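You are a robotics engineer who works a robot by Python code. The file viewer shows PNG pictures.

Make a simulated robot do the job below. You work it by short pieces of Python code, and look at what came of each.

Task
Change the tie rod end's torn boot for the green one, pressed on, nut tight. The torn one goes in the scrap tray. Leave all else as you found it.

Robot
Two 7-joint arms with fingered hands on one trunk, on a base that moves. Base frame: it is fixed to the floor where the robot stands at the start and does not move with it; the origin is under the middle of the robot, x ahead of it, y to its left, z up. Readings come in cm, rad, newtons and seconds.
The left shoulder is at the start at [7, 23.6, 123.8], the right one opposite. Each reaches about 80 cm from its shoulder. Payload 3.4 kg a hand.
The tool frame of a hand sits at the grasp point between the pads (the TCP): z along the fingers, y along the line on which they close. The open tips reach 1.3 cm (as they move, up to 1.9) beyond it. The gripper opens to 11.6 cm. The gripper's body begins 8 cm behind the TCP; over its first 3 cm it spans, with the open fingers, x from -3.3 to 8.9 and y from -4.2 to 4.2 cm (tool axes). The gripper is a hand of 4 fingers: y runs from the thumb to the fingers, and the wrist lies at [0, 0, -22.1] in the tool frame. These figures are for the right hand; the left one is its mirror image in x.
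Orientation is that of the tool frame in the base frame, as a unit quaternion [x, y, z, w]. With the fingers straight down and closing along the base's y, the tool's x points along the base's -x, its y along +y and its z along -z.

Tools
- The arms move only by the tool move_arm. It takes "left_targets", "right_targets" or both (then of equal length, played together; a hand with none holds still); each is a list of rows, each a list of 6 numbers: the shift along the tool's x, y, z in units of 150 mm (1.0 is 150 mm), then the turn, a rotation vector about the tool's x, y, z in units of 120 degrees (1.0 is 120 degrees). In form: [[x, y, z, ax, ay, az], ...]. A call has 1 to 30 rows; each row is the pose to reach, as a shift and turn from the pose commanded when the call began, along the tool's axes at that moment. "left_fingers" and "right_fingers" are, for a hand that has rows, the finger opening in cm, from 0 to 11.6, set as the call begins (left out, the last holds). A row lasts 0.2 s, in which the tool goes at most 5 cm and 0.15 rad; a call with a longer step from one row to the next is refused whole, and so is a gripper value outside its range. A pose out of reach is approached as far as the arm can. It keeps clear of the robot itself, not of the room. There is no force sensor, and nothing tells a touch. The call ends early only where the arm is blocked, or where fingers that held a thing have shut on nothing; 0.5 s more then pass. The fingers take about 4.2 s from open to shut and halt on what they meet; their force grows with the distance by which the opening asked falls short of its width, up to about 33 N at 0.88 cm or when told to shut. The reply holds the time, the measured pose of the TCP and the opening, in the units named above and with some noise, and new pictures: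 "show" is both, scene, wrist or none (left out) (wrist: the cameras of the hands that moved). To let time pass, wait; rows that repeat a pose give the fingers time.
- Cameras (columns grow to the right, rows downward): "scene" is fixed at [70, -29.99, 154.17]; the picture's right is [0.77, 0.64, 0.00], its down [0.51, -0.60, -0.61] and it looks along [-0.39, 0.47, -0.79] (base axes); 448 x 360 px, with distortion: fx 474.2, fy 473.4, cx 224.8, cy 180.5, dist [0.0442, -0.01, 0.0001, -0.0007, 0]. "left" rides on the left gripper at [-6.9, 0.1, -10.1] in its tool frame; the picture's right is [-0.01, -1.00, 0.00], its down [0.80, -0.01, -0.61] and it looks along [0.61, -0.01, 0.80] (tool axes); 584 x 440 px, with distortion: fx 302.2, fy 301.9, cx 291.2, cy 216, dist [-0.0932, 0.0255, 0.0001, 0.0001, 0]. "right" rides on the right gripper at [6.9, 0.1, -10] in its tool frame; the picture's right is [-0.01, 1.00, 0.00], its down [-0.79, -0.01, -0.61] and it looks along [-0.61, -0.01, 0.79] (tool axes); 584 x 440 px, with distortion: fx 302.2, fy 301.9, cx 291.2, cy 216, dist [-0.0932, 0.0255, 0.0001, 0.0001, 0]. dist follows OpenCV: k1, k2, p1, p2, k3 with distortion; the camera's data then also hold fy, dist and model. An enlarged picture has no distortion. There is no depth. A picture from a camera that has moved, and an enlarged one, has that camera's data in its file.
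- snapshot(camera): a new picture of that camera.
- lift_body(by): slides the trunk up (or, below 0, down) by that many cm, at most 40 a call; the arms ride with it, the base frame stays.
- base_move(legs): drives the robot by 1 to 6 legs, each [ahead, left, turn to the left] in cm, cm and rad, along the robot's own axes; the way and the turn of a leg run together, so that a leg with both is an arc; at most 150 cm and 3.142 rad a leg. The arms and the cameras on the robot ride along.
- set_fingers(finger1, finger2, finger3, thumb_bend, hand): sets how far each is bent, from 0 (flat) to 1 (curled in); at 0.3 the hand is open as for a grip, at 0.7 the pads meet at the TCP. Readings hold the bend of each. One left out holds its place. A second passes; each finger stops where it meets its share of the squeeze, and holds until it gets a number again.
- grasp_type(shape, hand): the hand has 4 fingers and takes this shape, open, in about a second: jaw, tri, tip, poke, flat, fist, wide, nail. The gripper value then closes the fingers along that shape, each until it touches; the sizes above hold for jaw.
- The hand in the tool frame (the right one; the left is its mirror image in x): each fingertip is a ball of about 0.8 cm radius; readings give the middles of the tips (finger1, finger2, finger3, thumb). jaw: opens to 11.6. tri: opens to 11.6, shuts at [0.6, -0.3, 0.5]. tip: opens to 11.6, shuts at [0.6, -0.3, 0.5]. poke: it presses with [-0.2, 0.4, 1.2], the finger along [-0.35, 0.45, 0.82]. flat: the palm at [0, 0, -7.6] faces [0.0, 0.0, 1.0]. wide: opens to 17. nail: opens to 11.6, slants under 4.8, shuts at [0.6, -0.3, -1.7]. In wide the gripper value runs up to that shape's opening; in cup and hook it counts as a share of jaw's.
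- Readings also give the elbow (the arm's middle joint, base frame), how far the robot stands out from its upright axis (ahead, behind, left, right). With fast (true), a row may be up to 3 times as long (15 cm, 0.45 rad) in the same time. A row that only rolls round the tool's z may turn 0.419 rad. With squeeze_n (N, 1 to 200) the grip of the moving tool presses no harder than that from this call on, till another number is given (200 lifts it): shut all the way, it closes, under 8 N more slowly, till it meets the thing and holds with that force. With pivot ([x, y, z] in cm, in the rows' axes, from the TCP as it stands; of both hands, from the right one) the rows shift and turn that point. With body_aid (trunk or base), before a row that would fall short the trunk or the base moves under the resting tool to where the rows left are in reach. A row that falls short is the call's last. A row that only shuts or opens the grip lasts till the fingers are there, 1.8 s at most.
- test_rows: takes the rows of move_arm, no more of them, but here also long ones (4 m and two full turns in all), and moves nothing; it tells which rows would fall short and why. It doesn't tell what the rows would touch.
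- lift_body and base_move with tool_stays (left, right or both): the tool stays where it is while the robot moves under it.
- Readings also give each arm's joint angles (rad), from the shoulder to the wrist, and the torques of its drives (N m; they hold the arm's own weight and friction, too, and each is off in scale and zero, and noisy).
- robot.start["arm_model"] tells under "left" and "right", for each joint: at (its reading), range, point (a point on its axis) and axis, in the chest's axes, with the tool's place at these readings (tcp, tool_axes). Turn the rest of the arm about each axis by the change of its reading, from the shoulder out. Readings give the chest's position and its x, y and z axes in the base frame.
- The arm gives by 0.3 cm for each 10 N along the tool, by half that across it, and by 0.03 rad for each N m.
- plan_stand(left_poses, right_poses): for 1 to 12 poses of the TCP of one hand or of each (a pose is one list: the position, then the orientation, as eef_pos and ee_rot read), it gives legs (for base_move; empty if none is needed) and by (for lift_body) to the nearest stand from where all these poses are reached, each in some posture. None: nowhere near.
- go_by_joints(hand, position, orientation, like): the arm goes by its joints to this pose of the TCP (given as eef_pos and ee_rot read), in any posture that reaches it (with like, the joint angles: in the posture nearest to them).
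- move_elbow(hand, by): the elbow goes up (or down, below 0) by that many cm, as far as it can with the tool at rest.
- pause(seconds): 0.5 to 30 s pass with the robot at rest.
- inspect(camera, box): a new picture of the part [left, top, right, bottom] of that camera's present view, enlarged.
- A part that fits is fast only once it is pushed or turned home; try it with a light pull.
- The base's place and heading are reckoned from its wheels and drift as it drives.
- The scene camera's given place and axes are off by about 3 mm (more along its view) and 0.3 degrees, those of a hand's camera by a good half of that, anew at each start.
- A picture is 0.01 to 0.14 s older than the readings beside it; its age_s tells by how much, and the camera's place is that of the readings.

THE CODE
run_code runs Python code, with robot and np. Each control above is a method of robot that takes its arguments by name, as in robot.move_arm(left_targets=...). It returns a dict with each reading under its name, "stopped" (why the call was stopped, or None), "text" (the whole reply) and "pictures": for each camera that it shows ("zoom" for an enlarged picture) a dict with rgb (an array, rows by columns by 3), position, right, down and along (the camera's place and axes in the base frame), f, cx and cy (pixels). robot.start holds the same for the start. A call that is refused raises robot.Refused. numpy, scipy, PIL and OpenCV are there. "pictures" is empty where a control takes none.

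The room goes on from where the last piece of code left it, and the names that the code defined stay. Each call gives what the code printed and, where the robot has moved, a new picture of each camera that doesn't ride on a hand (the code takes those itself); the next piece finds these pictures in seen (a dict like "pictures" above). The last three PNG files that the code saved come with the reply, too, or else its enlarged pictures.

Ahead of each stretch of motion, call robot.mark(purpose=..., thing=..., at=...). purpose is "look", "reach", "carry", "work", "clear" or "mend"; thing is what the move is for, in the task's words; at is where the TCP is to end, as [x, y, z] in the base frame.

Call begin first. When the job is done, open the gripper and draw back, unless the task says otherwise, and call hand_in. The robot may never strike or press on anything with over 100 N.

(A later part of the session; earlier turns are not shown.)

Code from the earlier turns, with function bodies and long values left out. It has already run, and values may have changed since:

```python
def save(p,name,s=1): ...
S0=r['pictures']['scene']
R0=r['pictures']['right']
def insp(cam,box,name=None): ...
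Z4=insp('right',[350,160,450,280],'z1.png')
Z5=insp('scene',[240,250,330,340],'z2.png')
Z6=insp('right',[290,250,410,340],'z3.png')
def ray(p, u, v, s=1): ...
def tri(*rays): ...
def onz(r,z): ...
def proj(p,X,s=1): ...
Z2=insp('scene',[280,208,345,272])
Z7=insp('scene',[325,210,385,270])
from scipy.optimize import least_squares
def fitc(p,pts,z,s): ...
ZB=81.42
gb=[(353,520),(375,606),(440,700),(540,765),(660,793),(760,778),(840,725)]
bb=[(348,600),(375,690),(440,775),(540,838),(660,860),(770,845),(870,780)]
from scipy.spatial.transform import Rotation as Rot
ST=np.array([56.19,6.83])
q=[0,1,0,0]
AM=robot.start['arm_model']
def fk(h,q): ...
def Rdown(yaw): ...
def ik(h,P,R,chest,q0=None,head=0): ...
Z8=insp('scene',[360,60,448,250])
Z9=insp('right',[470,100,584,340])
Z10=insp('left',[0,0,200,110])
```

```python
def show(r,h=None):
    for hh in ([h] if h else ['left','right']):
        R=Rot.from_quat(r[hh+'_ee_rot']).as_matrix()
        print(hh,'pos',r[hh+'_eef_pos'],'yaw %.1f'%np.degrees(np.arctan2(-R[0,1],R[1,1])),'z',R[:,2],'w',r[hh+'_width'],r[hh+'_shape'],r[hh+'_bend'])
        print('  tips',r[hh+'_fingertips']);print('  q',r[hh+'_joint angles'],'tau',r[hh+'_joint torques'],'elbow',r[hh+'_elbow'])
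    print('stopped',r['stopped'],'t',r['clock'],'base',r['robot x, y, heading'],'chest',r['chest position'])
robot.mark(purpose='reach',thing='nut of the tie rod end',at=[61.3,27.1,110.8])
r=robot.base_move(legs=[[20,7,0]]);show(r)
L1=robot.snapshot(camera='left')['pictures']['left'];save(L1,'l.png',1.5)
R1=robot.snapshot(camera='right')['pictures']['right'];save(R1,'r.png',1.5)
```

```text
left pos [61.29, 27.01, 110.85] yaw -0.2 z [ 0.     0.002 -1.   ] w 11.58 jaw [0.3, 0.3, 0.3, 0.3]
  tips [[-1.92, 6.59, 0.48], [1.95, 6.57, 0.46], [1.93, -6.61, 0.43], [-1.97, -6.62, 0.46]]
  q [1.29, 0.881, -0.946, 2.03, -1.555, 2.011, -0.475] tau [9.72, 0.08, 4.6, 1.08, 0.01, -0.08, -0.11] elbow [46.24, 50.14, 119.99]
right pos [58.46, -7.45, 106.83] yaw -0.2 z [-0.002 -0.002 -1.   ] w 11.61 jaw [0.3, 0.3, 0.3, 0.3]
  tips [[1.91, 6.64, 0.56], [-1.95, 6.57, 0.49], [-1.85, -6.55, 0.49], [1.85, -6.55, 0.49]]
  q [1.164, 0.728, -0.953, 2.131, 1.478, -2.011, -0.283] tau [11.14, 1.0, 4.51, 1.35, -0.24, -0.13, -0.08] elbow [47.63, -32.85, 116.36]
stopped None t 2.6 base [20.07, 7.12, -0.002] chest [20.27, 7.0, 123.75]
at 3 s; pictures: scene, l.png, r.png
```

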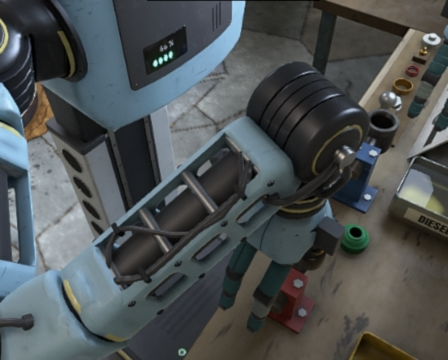

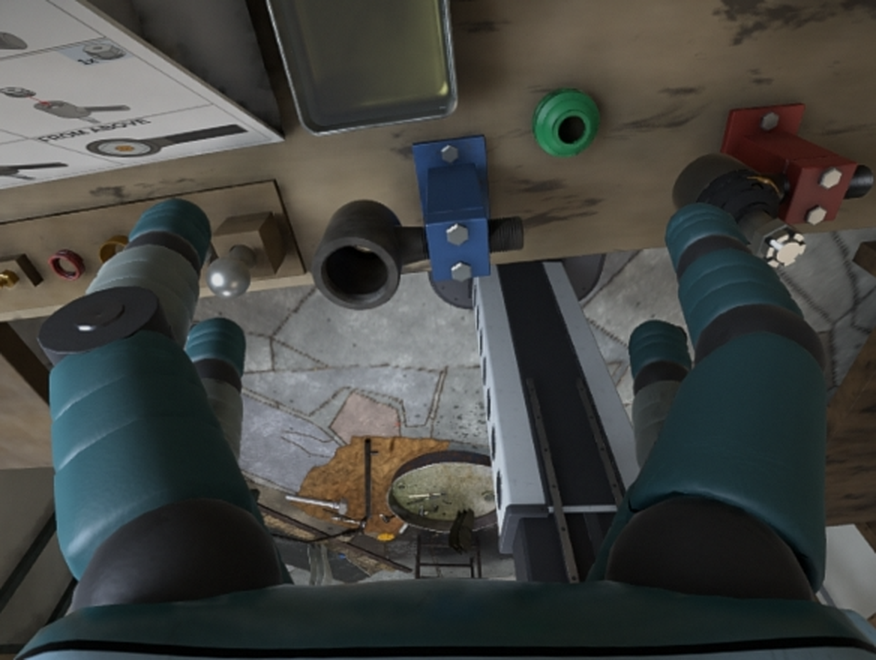

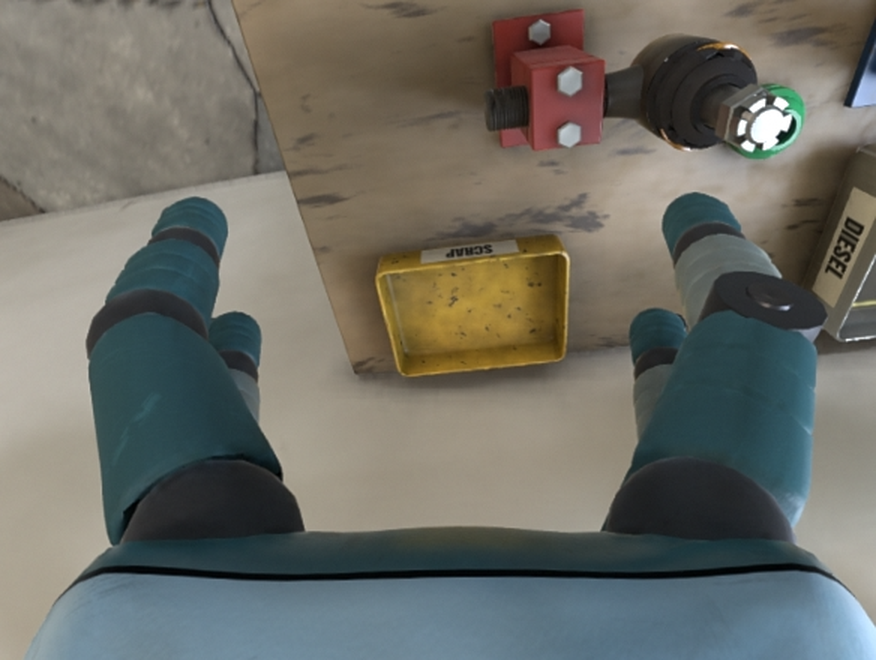

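```python
A1=insp('left',[440,95,584,190]);save(A1,'z1.png',2)
B1=insp('right',[410,10,550,120]);save(B1,'z2.png',2)
A2=insp('left',[335,45,425,115]);save(A2,'z3.png',2)
B2=insp('right',[310,0,430,110])
```

```text
at 3 s; pictures: z1.png, z2.png, z3.png
```

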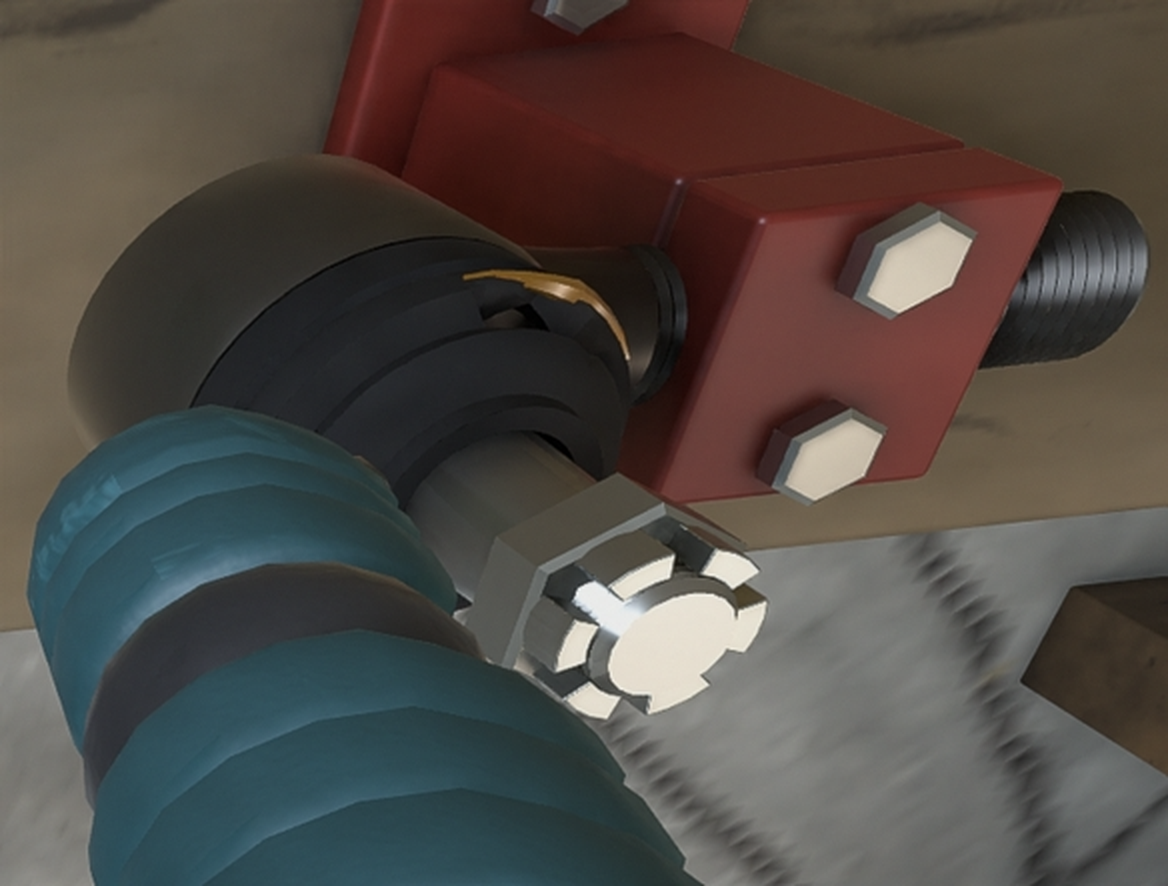

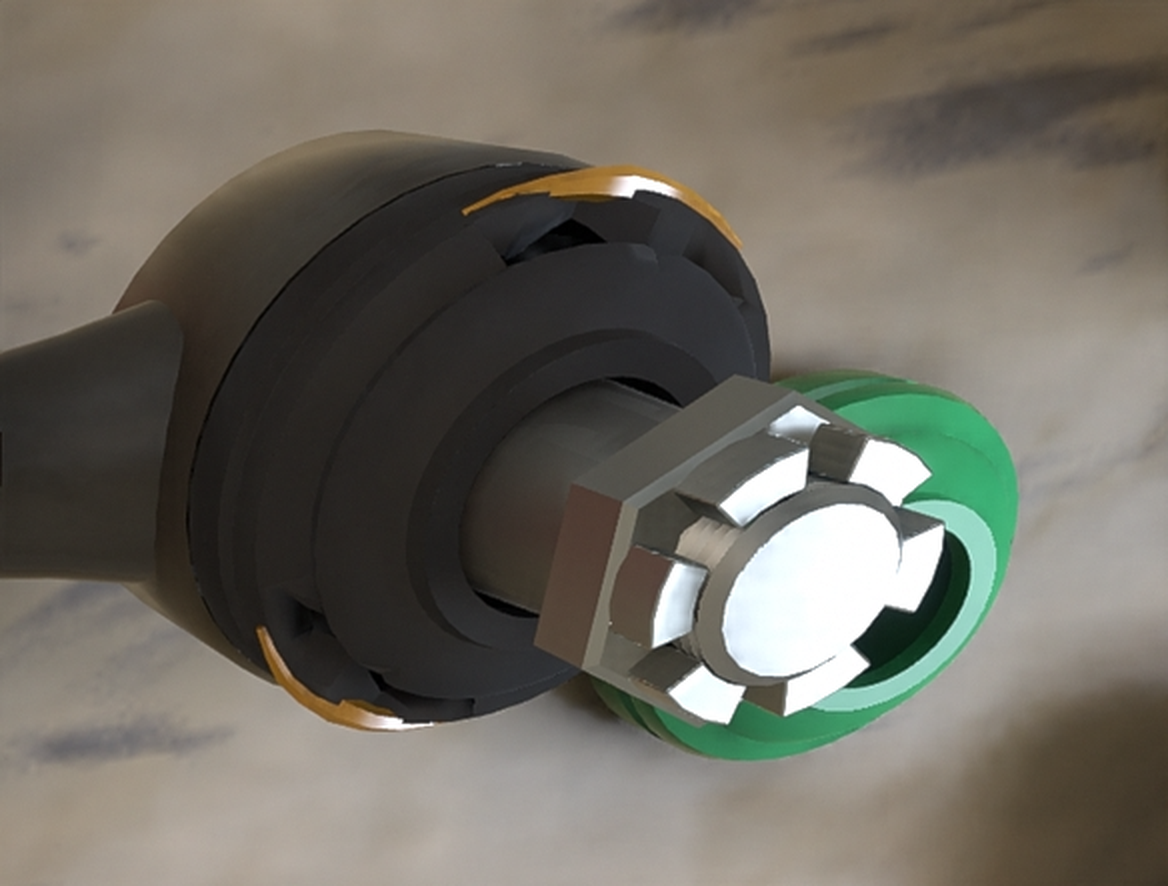

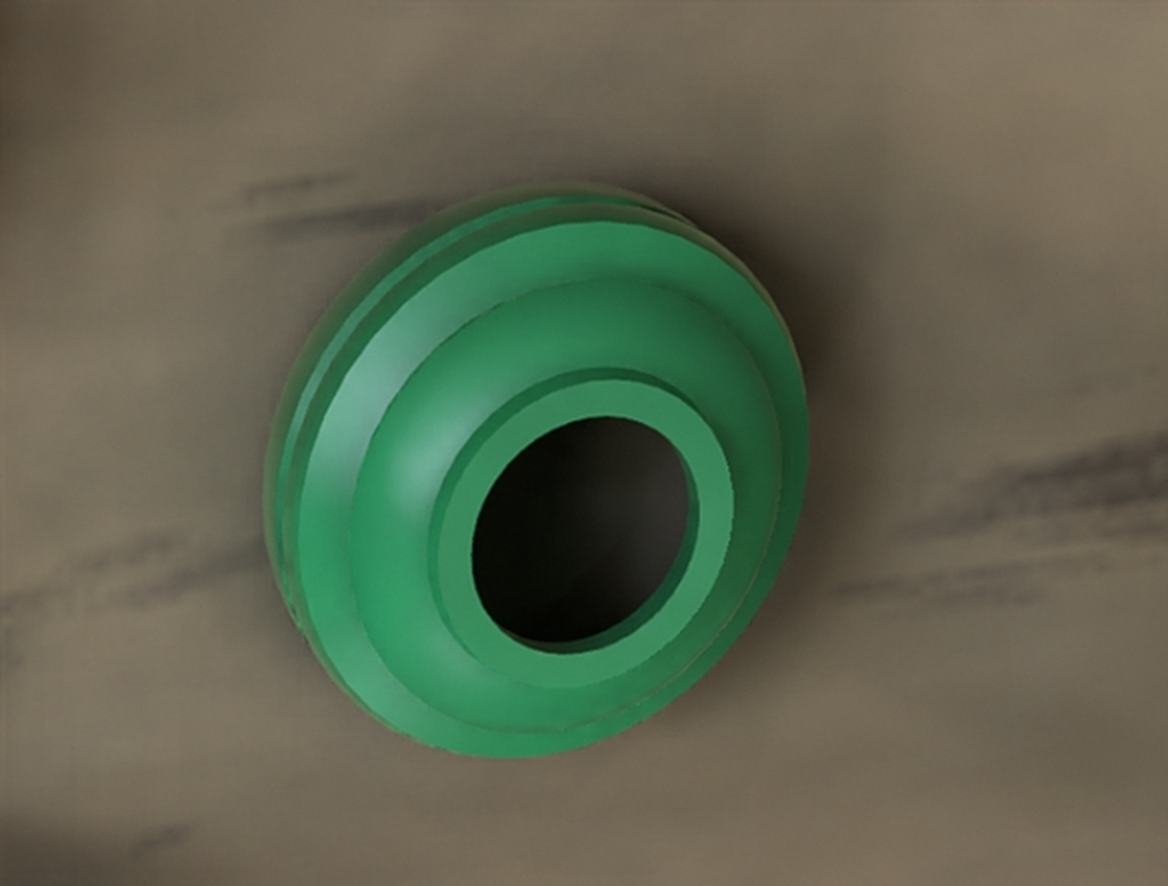

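```python
save(B2,'z1.png',2)
print('stud',*tri(ray(A1,673,645,2),ray(B1,812,590,2)))
print('stud 3',*tri(ray(A1,673,645,2),ray(B1,812,590,2),ray(Z2,751,192,3)))
print('green top',*tri(ray(A2,585,534,2),ray(Z7,688,399,3)))
print('bolt near',onz(ray(A1,835,461,2),90.87),'far',onz(ray(A1,919,268,2),90.87))
print(proj(B2,[[55.693,-.28,90.87],[58.508,.111,90.87],[53.905,-0.508,82.685]],2))
bbR=[(497,165),(400,196),(300,275),(225,375),(190,490),(193,580)]
bbL=[(190,408),(240,335),(320,268),(400,240),(470,238),(530,260)]
for z in [90.3,90.5,90.7]: print(z,fitc(B1,bbR,z,2),fitc(A1,bbL,z,2))
```

```text
stud [55.992  6.136 97.949] [0.188, 0.188]
stud 3 [56.133  6.28  98.007] [0.152, 0.314, 0.251]
green top [59.609 16.803 85.182] [0.015, 0.015]
bolt near [55.509 -1.261 90.87 ] far [58.357 -0.874 90.87 ]
[[658.662 483.501]
 [649.49  759.048]
 [513.054 220.804]]
90.3 (array([56.059,  6.81 ,  2.718]), np.float64(0.014704988230766602)) (array([55.912,  5.542,  2.688]), np.float64(0.03384547854373254))
90.5 (array([56.025,  6.703,  2.698]), np.float64(0.014595044400836255)) (array([55.993,  5.683,  2.671]), np.float64(0.033624482943207745))
90.7 (array([55.991,  6.597,  2.678]), np.float64(0.014485100588499389)) (array([56.073,  5.823,  2.653]), np.float64(0.03340348731361953))
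at 3 s; pictures: z1.png
```

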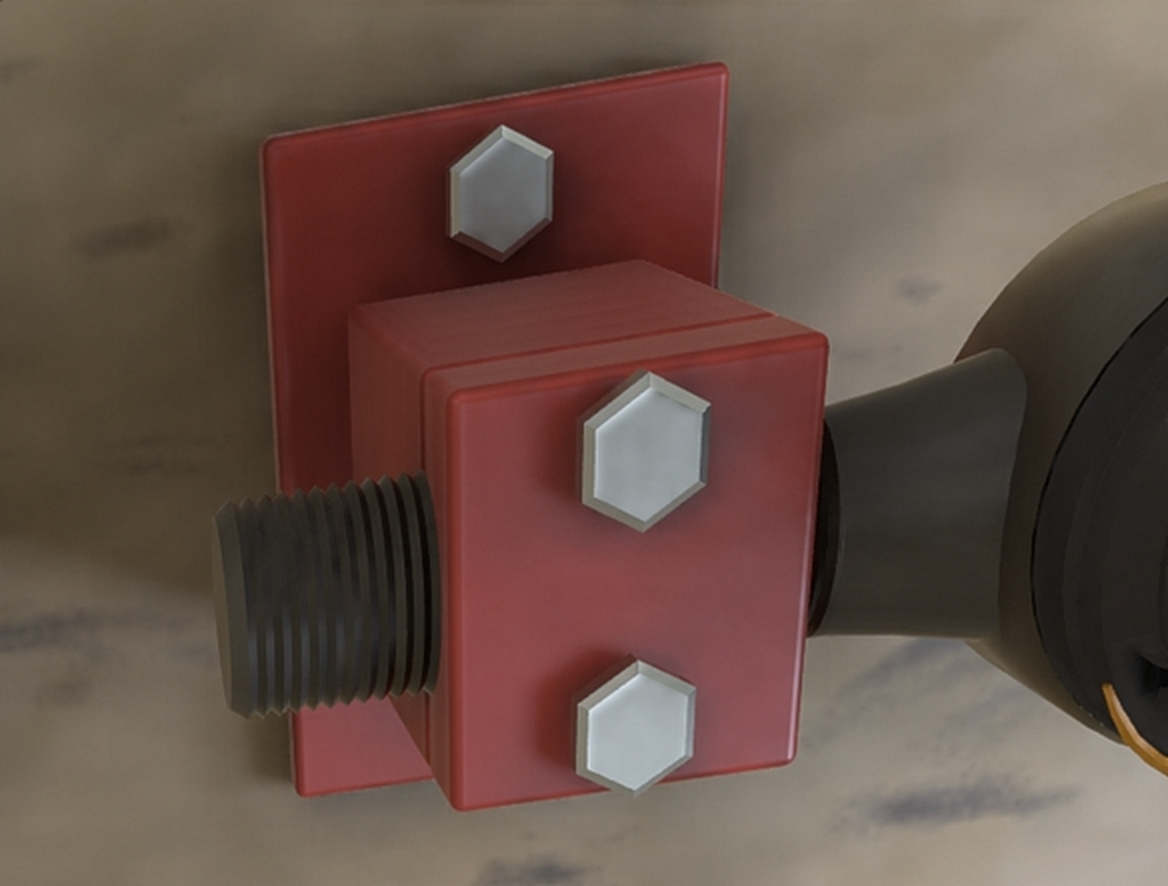

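```python
from scipy.spatial.transform import Slerp
def rd(n=1):
    rs=[robot.snapshot(camera='scene') for _ in range(n)]
    return rs
rs=rd(6)
print(rs[0].keys())
for x in rs: print(x.get('left_eef_pos'),x.get('left_ee_rot'),x.get('right_eef_pos'),x.get('left_joint torques'),x.get('clock'))
for P,y in [((52,-17,105),80),((52,-17,103),80),((54,-18,104),85)]:
    print(P,ik('right',P,Rdown(y),np.array([20.27,7,123.75])))
```

```text
dict_keys(['stopped', 'text', 'taken', 'pictures'])
None None None None None
None None None None None
None None None None None
None None None None None
None None None None None
None None None None None
(52, -17, 105) (array([ 1.013,  1.28 , -0.858,  2.443,  1.608, -1.8  , -1.855]), np.float64(0.0004352911430170803), array([ 36.354, -42.214, 120.141]))
(52, -17, 103) (array([ 0.997,  1.301, -0.925,  2.451,  1.548, -1.741, -1.867]), np.float64(0.00043644922424452176), array([ 35.875, -42.377, 120.085]))
(54, -18, 104) (array([ 1.011,  1.276, -0.896,  2.369,  1.561, -1.777, -2.016]), np.float64(0.0004270688610447448), array([ 36.449, -42.153, 119.962]))
at 3 s; pictures: none, as the robot has not moved
```

```python
for h in ['left','right']:
    for _ in range(3):
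        p=robot.snapshot(camera=h)['pictures'][h];print(h,p['position'],p['along'],p['right'])
CMD={h:(np.array(r[h+'_eef_pos']),Rot.from_quat(r[h+'_ee_rot']).as_matrix()) for h in ['left','right']}
def rows(h,poses):
    p0,R0_=CMD[h];out=[];prev=np.zeros(3)
    for p,R in poses:
        rv=Rot.from_matrix(R0_.T@R).as_rotvec();a=np.linalg.norm(rv)
        if a>1e-6:
            c=[rv*(1+k*2*np.pi/a) for k in (-1,0,1)];rv=min(c,key=lambda x:np.linalg.norm(x-prev))
        prev=rv
        out.append([float(x) for x in np.r_[R0_.T@(np.array(p)-p0)/15,rv/np.radians(120)]])
    return out
LOG=[]
def go(left=None,right=None,**kw):
    global r
    a={}
    if left is not None:a['left_targets']=rows('left',left)
    if right is not None:a['right_targets']=rows('right',right)
    r=robot.move_arm(**a,**kw);LOG.append(r)
    for h,ps in (('left',left),('right',right)):
        if ps is not None:
            if r['stopped'] is None: CMD[h]=(np.array(ps[-1][0],float),ps[-1][1])
            else:
                CMD[h]=(np.array(r[h+'_eef_pos']),Rot.from_quat(r[h+'_ee_rot']).as_matrix());print('STOPPED',r['text'])
    return r
def test(left=None,right=None):
    a={}
    if left is not None:a['left_targets']=rows('left',left)
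    if right is not None:a['right_targets']=rows('right',right)
    return robot.test_rows(**a)['text']
def ease(n):
    t=np.arange(1,n+1)/n; return 0.5*t+0.5*(3*t*t-2*t**3)
def bez(pts,t):
    pts=[np.array(p,float) for p in pts]
    while len(pts)>1: pts=[a*(1-t)+b*t for a,b in zip(pts,pts[1:])]
    return pts[0]
robot.mark(purpose='reach',thing='nut of the tie rod end',at=[56.0,6.2,101.5])
r=robot.grasp_type(shape='tri',hand='left');show(r)
p=robot.snapshot(camera='left')['pictures']['left'];save(p,'l.png',1.5)
```

```text
left [ 68.22  27.06 120.93] [-0.607 -0.002 -0.794] [ 0.005 -1.    -0.002]
left [ 68.22  27.06 120.93] [-0.607 -0.002 -0.794] [ 0.005 -1.    -0.002]
left [ 68.22  27.06 120.93] [-0.607 -0.002 -0.794] [ 0.005 -1.    -0.002]
right [ 51.48  -7.41 117.05] [ 0.606 -0.008 -0.795] [ 0.011  1.    -0.002]
right [ 51.48  -7.41 117.05] [ 0.606 -0.008 -0.795] [ 0.011  1.    -0.002]
right [ 51.48  -7.41 117.05] [ 0.606 -0.008 -0.795] [ 0.011  1.    -0.002]
left pos [61.31, 27.06, 110.85] yaw -0.2 z [ 0.     0.002 -1.   ] w 11.58 tri [0.3, 0.3, 0.3, 0.3]
  tips [[-1.92, 6.59, 0.48], [1.95, 6.57, 0.46], [1.93, -6.61, 0.43], [-1.97, -6.62, 0.46]]
  q [1.29, 0.881, -0.946, 2.03, -1.555, 2.011, -0.475] tau [9.92, 0.19, 4.7, 1.31, 0.11, -0.03, -0.02] elbow [45.78, 50.04, 120.06]
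right pos [58.45, -7.47, 107.0] yaw -0.2 z [-0.004 -0.002 -1.   ] w 11.61 jaw [0.3, 0.3, 0.3, 0.3]
  tips [[1.91, 6.64, 0.56], [-1.95, 6.57, 0.49], [-1.85, -6.55, 0.49], [1.85, -6.55, 0.49]]
  q [1.164, 0.726, -0.953, 2.131, 1.478, -2.011, -0.283] tau [11.32, 0.88, 4.97, 1.37, -0.09, -0.14, -0.03] elbow [47.63, -32.85, 116.36]
stopped None t 3.5 base [20.07, 7.12, -0.002] chest [20.16, 7.12, 123.68]
at 3 s; pictures: scene, l.png
```

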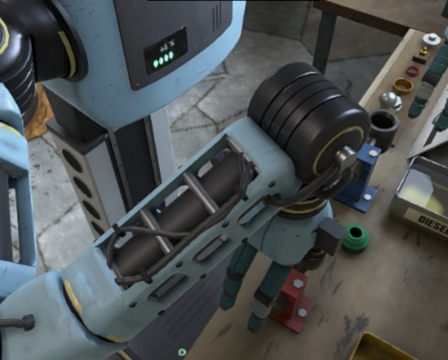

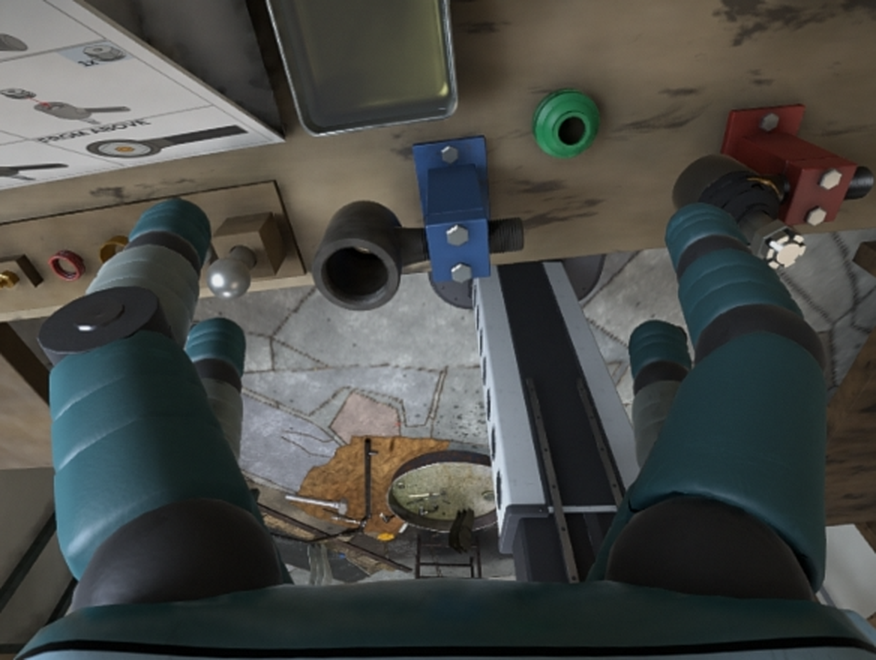

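```python
CMD['left']=(np.array([61.30,27.04,110.85]),Rdown(-0.2))
CMD['right']=(np.array([58.48,-7.46,106.95]),Rdown(-0.2))
ts=ease(18)
Lp=[(bez([CMD['left'][0],(59,20,106),(56,6.2,106),(56,6.2,101)],t),Rdown(-112.5*t)) for t in ts]
Rp=[(bez([CMD['right'][0],(54,-18,104),(54,-18,104)],t),Rdown(85*t)) for t in ts]
print(test(Lp,Rp))
robot.mark(purpose='reach',thing='nut of the tie rod end',at=[56.0,6.2,101.0])
go(Lp,Rp,left_fingers=4.2);show(r)
L2=robot.snapshot(camera='left')['pictures']['left'];save(L2,'l.png',1.5)
R2=robot.snapshot(camera='right')['pictures']['right'];save(R2,'r.png',1.5)
```

```text
every row is in reach
left fingertips at the last pose, as now bent (base frame): [[61.3, 1.9, 100.5], [62.8, 5.4, 100.5], [50.6, 10.5, 100.5], [49.1, 6.9, 100.5]]
right fingertips at the last pose, as now bent (base frame): [[47.2, -19.4, 103.6], [47.5, -15.6, 103.6], [60.7, -16.7, 103.6], [60.3, -20.5, 103.6]]
left pos [55.92, 6.14, 101.12] yaw -112.3 z [-0.002  0.003 -1.   ] w 4.09 tri [0.56, 0.56, 0.56, 0.56]
  tips [[-1.8, 2.9, 0.48], [1.86, 2.84, 0.53], [1.86, -2.96, 0.53], [-1.9, -2.97, 0.49]]
  q [1.466, 0.328, -1.485, 1.936, -1.646, 1.655, -1.929] tau [10.21, -0.55, 5.09, 1.89, 0.06, -0.13, -0.02] elbow [53.94, 36.66, 120.82]
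right pos [53.88, -18.04, 104.24] yaw 85.4 z [ 0.001  0.001 -1.   ] w 11.61 jaw [0.3, 0.3, 0.3, 0.3]
  tips [[1.91, 6.64, 0.56], [-1.95, 6.57, 0.49], [-1.85, -6.55, 0.49], [1.85, -6.55, 0.49]]
  q [1.159, 1.304, -1.031, 2.381, 1.599, -1.74, -2.011] tau [7.56, 2.64, 4.75, 1.01, -0.2, -0.16, -0.05] elbow [36.4, -42.26, 121.13]
stopped None t 8.4 base [20.07, 7.12, -0.002] chest [20.3, 6.86, 123.52]
at 8 s; pictures: scene, l.png, r.png
```

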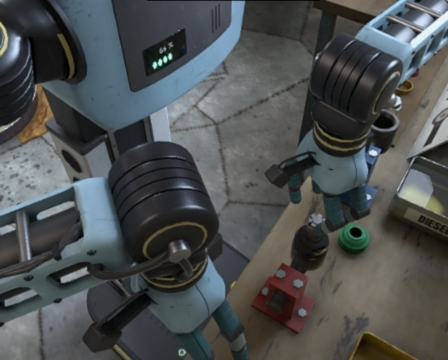

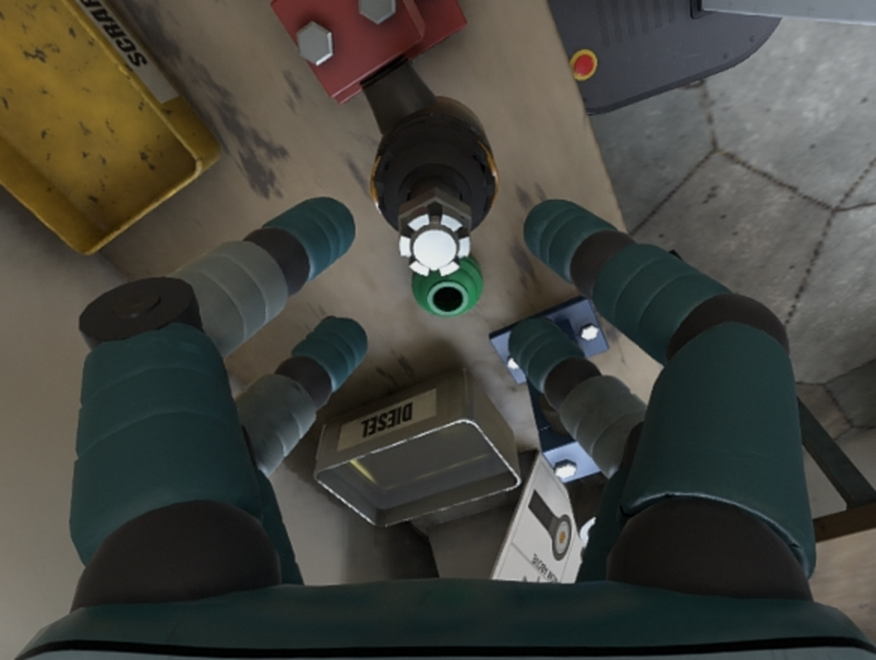

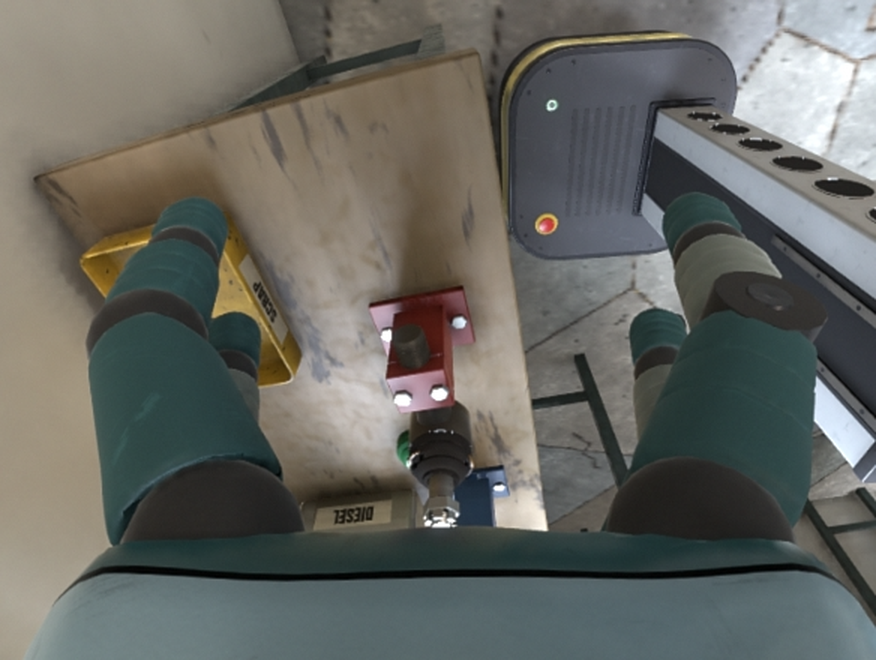

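```python
A3=insp('left',[225,95,355,215]);save(A3,'z1.png',2)
B3=insp('right',[240,245,350,355]);save(B3,'z2.png',2)
A4=insp('left',[170,0,330,110]);save(A4,'z3.png',2)
```

```text
at 8 s; pictures: z1.png, z2.png, z3.png
```

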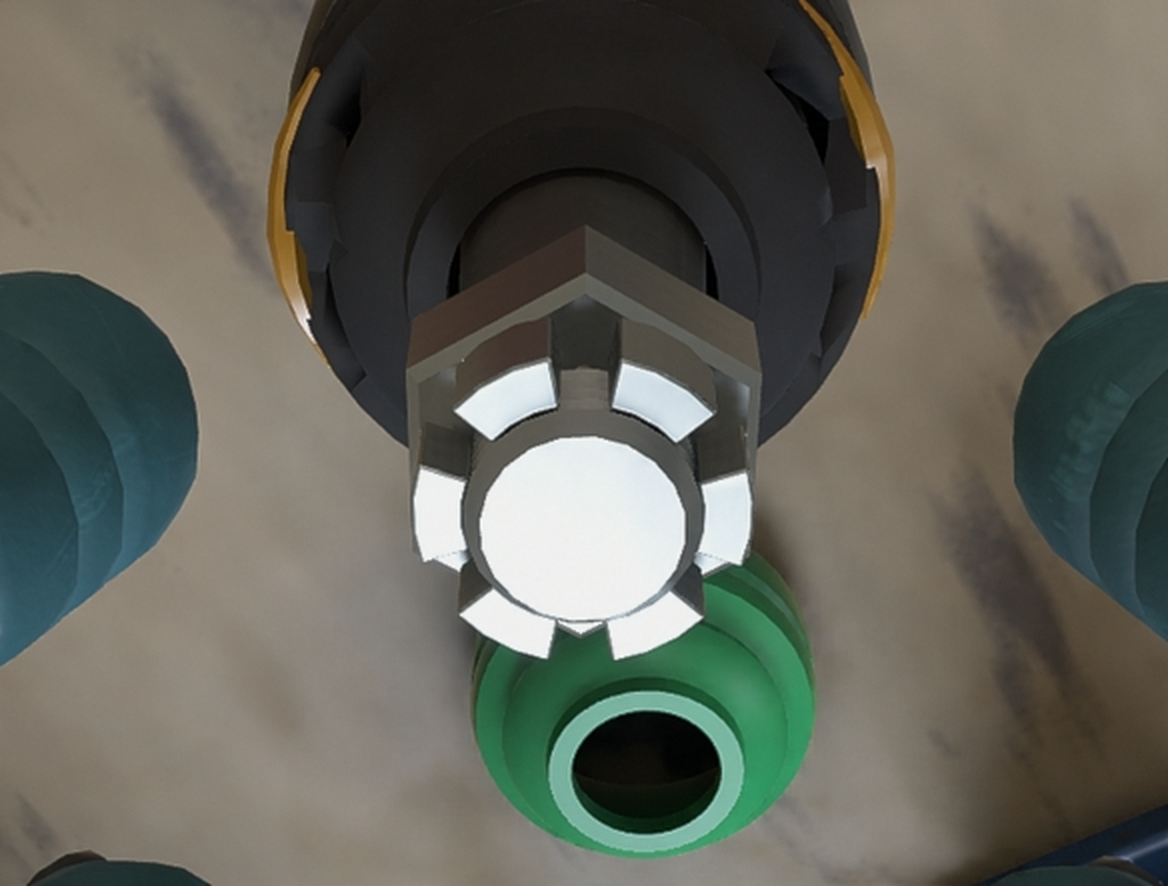

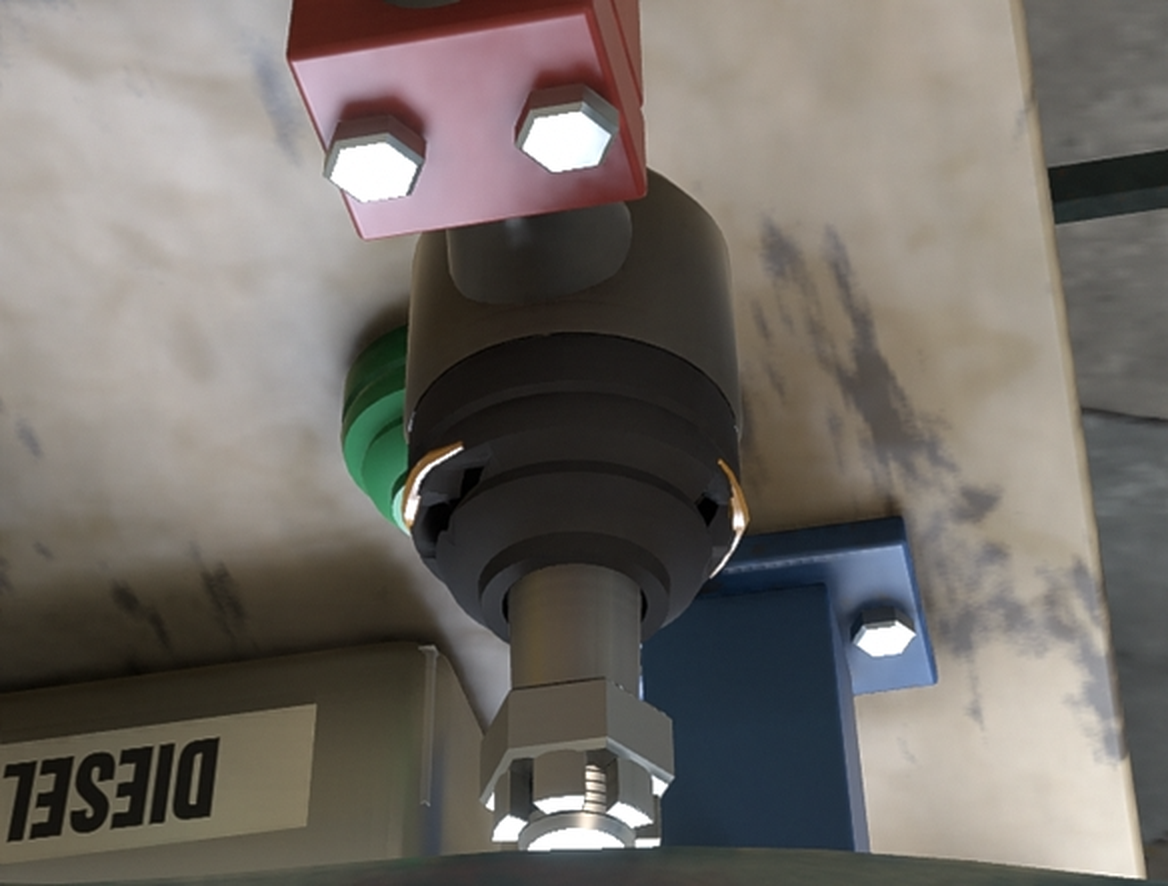

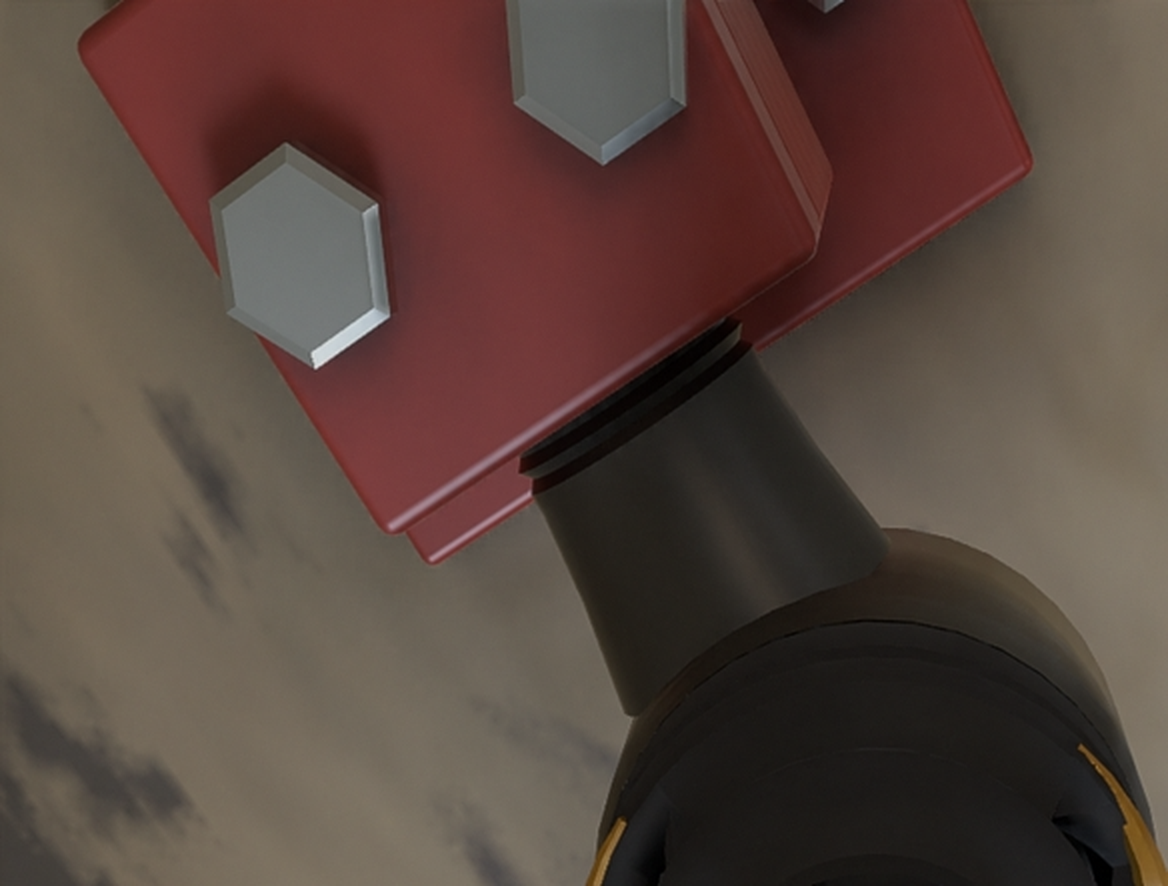

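```python
OBS=[] # point, cam, view, picture, u,v,s
def ob(pt,cam,view,p,u,v,s): OBS.append((pt,cam,view,p,ray(p,u,v,s)))
ob('stud','scene','s',Z2,751,192,3);ob('green','scene','s',Z7,688,399,3)
ob('bn','scene','s',Z5,412,189,2);ob('bf','scene','s',Z5,551,266,2);ob('bb','scene','s',Z5,296,331,2);ob('c1','scene','s',Z5,328,207,2);ob('t1','scene','s',Z5,535,382,2)
ob('bn','right','r0',Z4,657,604,2);ob('bf','right','r0',Z4,639,723,2);ob('bb','right','r0',Z4,528,239,2);ob('c1','right','r0',Z4,686,163,2);ob('t1','right','r0',Z4,513,742,2)
ob('stud','right','r1',B1,812,590,2);ob('bn','right','r1',B2,648,453,2);ob('bf','right','r1',B2,637,730,2);ob('bb','right','r1',B2,502,194,2);ob('c1','right','r1',B2,727,65,2);ob('t1','right','r1',B2,458,809,2)
ob('stud','left','l1',A1,673,645,2);ob('bn','left','l1',A1,835,461,2);ob('bf','left','l1',A1,919,268,2);ob('green','left','l1',A2,585,534,2);ob('t1','left','l1',A1,1061,183,2)
ob('stud','left','l2',A3,583,529,2);ob('green','left','l2',A3,647,773,2);ob('bf','left','l2',A4,298,258,2);ob('c1','left','l2',A4,1031,169,2);ob('t1','left','l2',A4,79,45,2)
ob('bn','right','r2',B3,567,138,2);ob('bf','right','r2',B3,373,170,2);ob('t1','right','r2',B3,289,60,2)
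def BA(verbose=True,before=('s','r0')):
    pts=sorted({o[0] for o in OBS});views=sorted({o[2] for o in OBS});cams=['scene','left','right']
    X0=np.array([tri(*[o[4] for o in OBS if o[0]==p])[0] for p in pts])
    npt=len(pts);nv=len(views)
    def un(x): return x[:3*npt].reshape(-1,3),x[3*npt:3*npt+18].reshape(3,6),x[3*npt+18:3*npt+18+6*nv].reshape(-1,6),x[-3:]
    def f(x):
        X,C,V,D=un(x);res=[]
        for pt,cam,view,p,(o,d) in OBS:
            Rc=np.stack([p['right'],p['down'],p['along']],1);c=C[cams.index(cam)];v=V[views.index(view)]
            o2=o+Rc@c[:3]+v[:3];d2=d+np.cross(Rc@c[3:]+v[3:],d)
            if view in before:
                w=np.array([0,0,D[2]]);o2=o2+np.r_[D[:2],0]+np.cross(w,o2-[20,7,0]);d2=d2+np.cross(w,d2)
            e=X[pts.index(pt)]-o2;res+=list(np.cross(e,d2)/(0.012+0.0002*np.linalg.norm(e)))
        res+=list(C[0]/[.3,.3,.5,.005,.005,.005]);res+=list((C[1:]/[.17,.17,.25,.003,.003,.003]).ravel())
        res+=list((V/[.07,.07,.07,.002,.002,.002]).ravel());res+=list(D/[.5,.5,.006])
        return np.array(res)
    s=least_squares(f,np.r_[X0.ravel(),np.zeros(18+6*nv+3)]);X,C,V,D=un(s.x)
    sd=np.sqrt(np.diag(np.linalg.inv(s.jac.T@s.jac)));SX,SC,_,_=un(sd)
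    if verbose:
        print('cost',2*s.cost,'dof',2*len(OBS)-3*npt)
        for p,x,e in zip(pts,X,SX):print(p,x,e)
        print(C);print(SC);print(dict(zip(views,V)));print(D)
    return dict(zip(pts,X)),dict(zip(cams,C)),dict(zip(views,V)),D
PT,CC,VV,DD=BA()
print(tri(ray(A1,673,645,2),ray(A3,583,529,2)))
```

```text
cost 23.582640032210975 dof 41
bb [53.763 -0.932 83.203] [0.07  0.078 0.203]
bf [58.316 -0.338 91.342] [0.065 0.071 0.176]
bn [55.529 -0.71  91.361] [0.064 0.072 0.177]
c1 [52.471  1.893 82.634] [0.068 0.078 0.206]
green [59.286 16.686 84.93 ] [0.07  0.074 0.186]
stud [56.054  6.216 97.996] [0.06 0.07 0.16]
t1 [59.286 -2.139 90.825] [0.067 0.072 0.177]
[[ 0.01  -0.048  0.466 -0.001 -0.     0.001]
 [ 0.06  -0.061  0.333 -0.003  0.001  0.001]
 [-0.202  0.218 -0.163 -0.001 -0.001  0.002]]
[[0.196 0.194 0.268 0.003 0.003 0.003]
 [0.075 0.104 0.14  0.002 0.002 0.002]
 [0.094 0.109 0.134 0.002 0.002 0.002]]
{'l1': array([-0.02 ,  0.009,  0.019, -0.001,  0.001,  0.   ]), 'l2': array([-0.023, -0.005, -0.046,  0.   , -0.   , -0.001]), 'r0': array([ 0.001, -0.01 , -0.004, -0.   , -0.   ,  0.   ]), 'r1': array([ 0.021,  0.002,  0.029,  0.   , -0.   , -0.   ]), 'r2': array([ 0.026, -0.002,  0.008,  0.   ,  0.   , -0.001]), 's': array([-0.004,  0.006, -0.006, -0.   ,  0.   , -0.   ])}
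[-0.188 -0.192  0.001]
(array([56.168,  6.149, 98.014]), [0.041, 0.041])
at 8 s; pictures: none, as the robot has not moved
```

```python
def corr(p,cam,view=None):
    q=dict(p);Rc=np.stack([p['right'],p['down'],p['along']],1);c=CC[cam];v=VV[view] if view else np.zeros(6)
    W=Rot.from_rotvec(Rc@c[3:]+v[3:]).as_matrix();q['position']=p['position']+Rc@c[:3]+v[:3]
    if cam=='scene':
        w=np.array([0,0,DD[2]]);q['position']=q['position']+np.r_[DD[:2],0]+np.cross(w,q['position']-[20,7,0]);W=Rot.from_rotvec(w).as_matrix()@W
    for k in ['right','down','along']:q[k]=W@p[k]
    return q
def pose(h,rr=None):
    rr=rr or r;return np.array(rr[h+'_eef_pos']),Rot.from_quat(rr[h+'_ee_rot']).as_matrix()
P,R=pose('left');a=corr(A3,'left')
for t in r['left_fingertips']:
    t=np.array(t);print(t,proj(a,[P+R@t,P+R@(t-[0,.8*np.sign(t[1]),0])],2),proj(A3,P+R@(t-[0,.8*np.sign(t[1]),0]),2), 2*a['f']*.8/((P+R@t-a['position'])@a['along']))
a=corr(A3,'left','l2');S=PT['stud']
for z in [96.1,96.2,96.3]:
    Q=np.array([onz(ray(a,u,v,2),z) for u,v in [(412,319),(586,225),(756,323)]]);print(z,np.linalg.norm(Q[:,:2]-S[:2],axis=1),np.degrees(np.arctan2(*(Q[:,:2]-S[:2]).T[::-1])))
for z in [96.9,97,97.1]:
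    Q=np.array([onz(ray(a,u,v,2),z) for u,v in [(406,370),(586,273),(762,375)]]);print(z,np.linalg.norm(Q[:,:2]-S[:2],axis=1),np.degrees(np.arctan2(*(Q[:,:2]-S[:2]).T[::-1])))
for z in [91.0,91.2,91.4]: print(z,fitc(corr(B1,'right','r1'),bbR,z,2),fitc(corr(A1,'left','l1'),bbL,z,2),fitc(corr(Z2,'scene'),bb,z,3))
for z in [81.9,82.0,82.1]: print(fitc(corr(Z7,'scene'),gb,z,3))
```

```text
[-1.8   2.9   0.48] [[ 36.645 429.235]
 [194.225 430.535]] [[219.64 437.96]] 157.4149113582551
[1.86 2.84 0.53] [[135.364 977.678]
 [266.2   978.564]] [[285.242 972.14 ]] 130.7242394151025
[ 1.86 -2.96  0.53] [[1081.833  984.088]
 [ 951.574  983.206]] [[954.025 977.42 ]] 130.39002666546702
[-1.9  -2.97  0.49] [[1192.804  419.739]
 [1035.324  418.432]] [[1035.806  426.959]] 157.67366764617933
96.1 [1.37  1.325 1.373] [ -49.964 -112.871 -175.253]
96.2 [1.383 1.362 1.385] [ -51.669 -112.839 -173.53 ]
96.3 [1.397 1.4   1.399] [ -53.341 -112.81  -171.84 ]
96.9 [1.351 1.302 1.352] [ -49.149 -112.85  -176.339]
97 [1.364 1.342 1.364] [ -50.99  -112.817 -174.472]
97.1 [1.379 1.382 1.378] [ -52.794 -112.786 -172.641]
91.0 (array([56.166,  6.399,  2.677]), np.float64(0.014353008817772128)) (array([56.009,  6.08 ,  2.605]), np.float64(0.033325343247244454)) (array([56.016,  6.355,  2.592]), np.float64(0.014359994669639331))
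91.2 (array([56.131,  6.293,  2.657]), np.float64(0.01424403244036787)) (array([56.09 ,  6.221,  2.588]), np.float64(0.03310053506211785)) (array([56.059,  6.24 ,  2.584]), np.float64(0.014314284956162382))
91.4 (array([56.096,  6.187,  2.636]), np.float64(0.014135056055175177)) (array([56.171,  6.362,  2.57 ]), np.float64(0.032875726698134766)) (array([56.103,  6.125,  2.576]), np.float64(0.014268575234572367))
(array([59.264, 16.806,  2.589]), np.float64(0.023239285984748115))
(array([59.279, 16.741,  2.585]), np.float64(0.023206978372706022))
(array([59.293, 16.676,  2.581]), np.float64(0.023174670757502458))
at 8 s; pictures: none, as the robot has not moved
```

```python
S=np.array([56.08,6.21]);PV=np.array([-1.86,0,0.5])
def nutpose(yaw,z,off=(0,0)):
    R=Rdown(yaw);return np.r_[S+off,z]-R@PV,R
pe,Re=nutpose(-112.8,96.6);p0=CMD['left'][0]
robot.mark(purpose='reach',thing='nut of the tie rod end',at=list(map(float,pe)))
go([(bez([p0,np.r_[pe[:2],99.5],pe],t),Re) for t in ease(5)],left_fingers=3.4);show(r,'left');print(pe)
A5=insp('left',[190,95,390,245]);save(A5,'z1.png',2)
B5=insp('right',[250,290,340,358]);save(B5,'z2.png',1.5)
Z=insp('scene',[280,185,355,250]);save(Z,'z3.png',2)
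```

```text
left pos [56.64, 7.93, 97.18] yaw -112.8 z [-0.002  0.006 -1.   ] w 3.25 tri [0.59, 0.59, 0.59, 0.59]
  tips [[-1.91, 2.3, 0.47], [1.86, 2.41, 0.4], [1.92, -2.39, 0.46], [-1.92, -2.47, 0.48]]
  q [1.407, 0.391, -1.55, 1.944, -1.726, 1.59, -1.986] tau [10.29, -0.66, 5.16, 2.14, 0.06, -0.12, -0.09] elbow [53.05, 38.46, 119.29]
stopped None t 9.9 base [20.07, 7.12, -0.002] chest [20.31, 6.87, 123.52]
[56.801  7.925 97.1  ]
at 10 s; pictures: scene, z1.png, z2.png, z3.png
```

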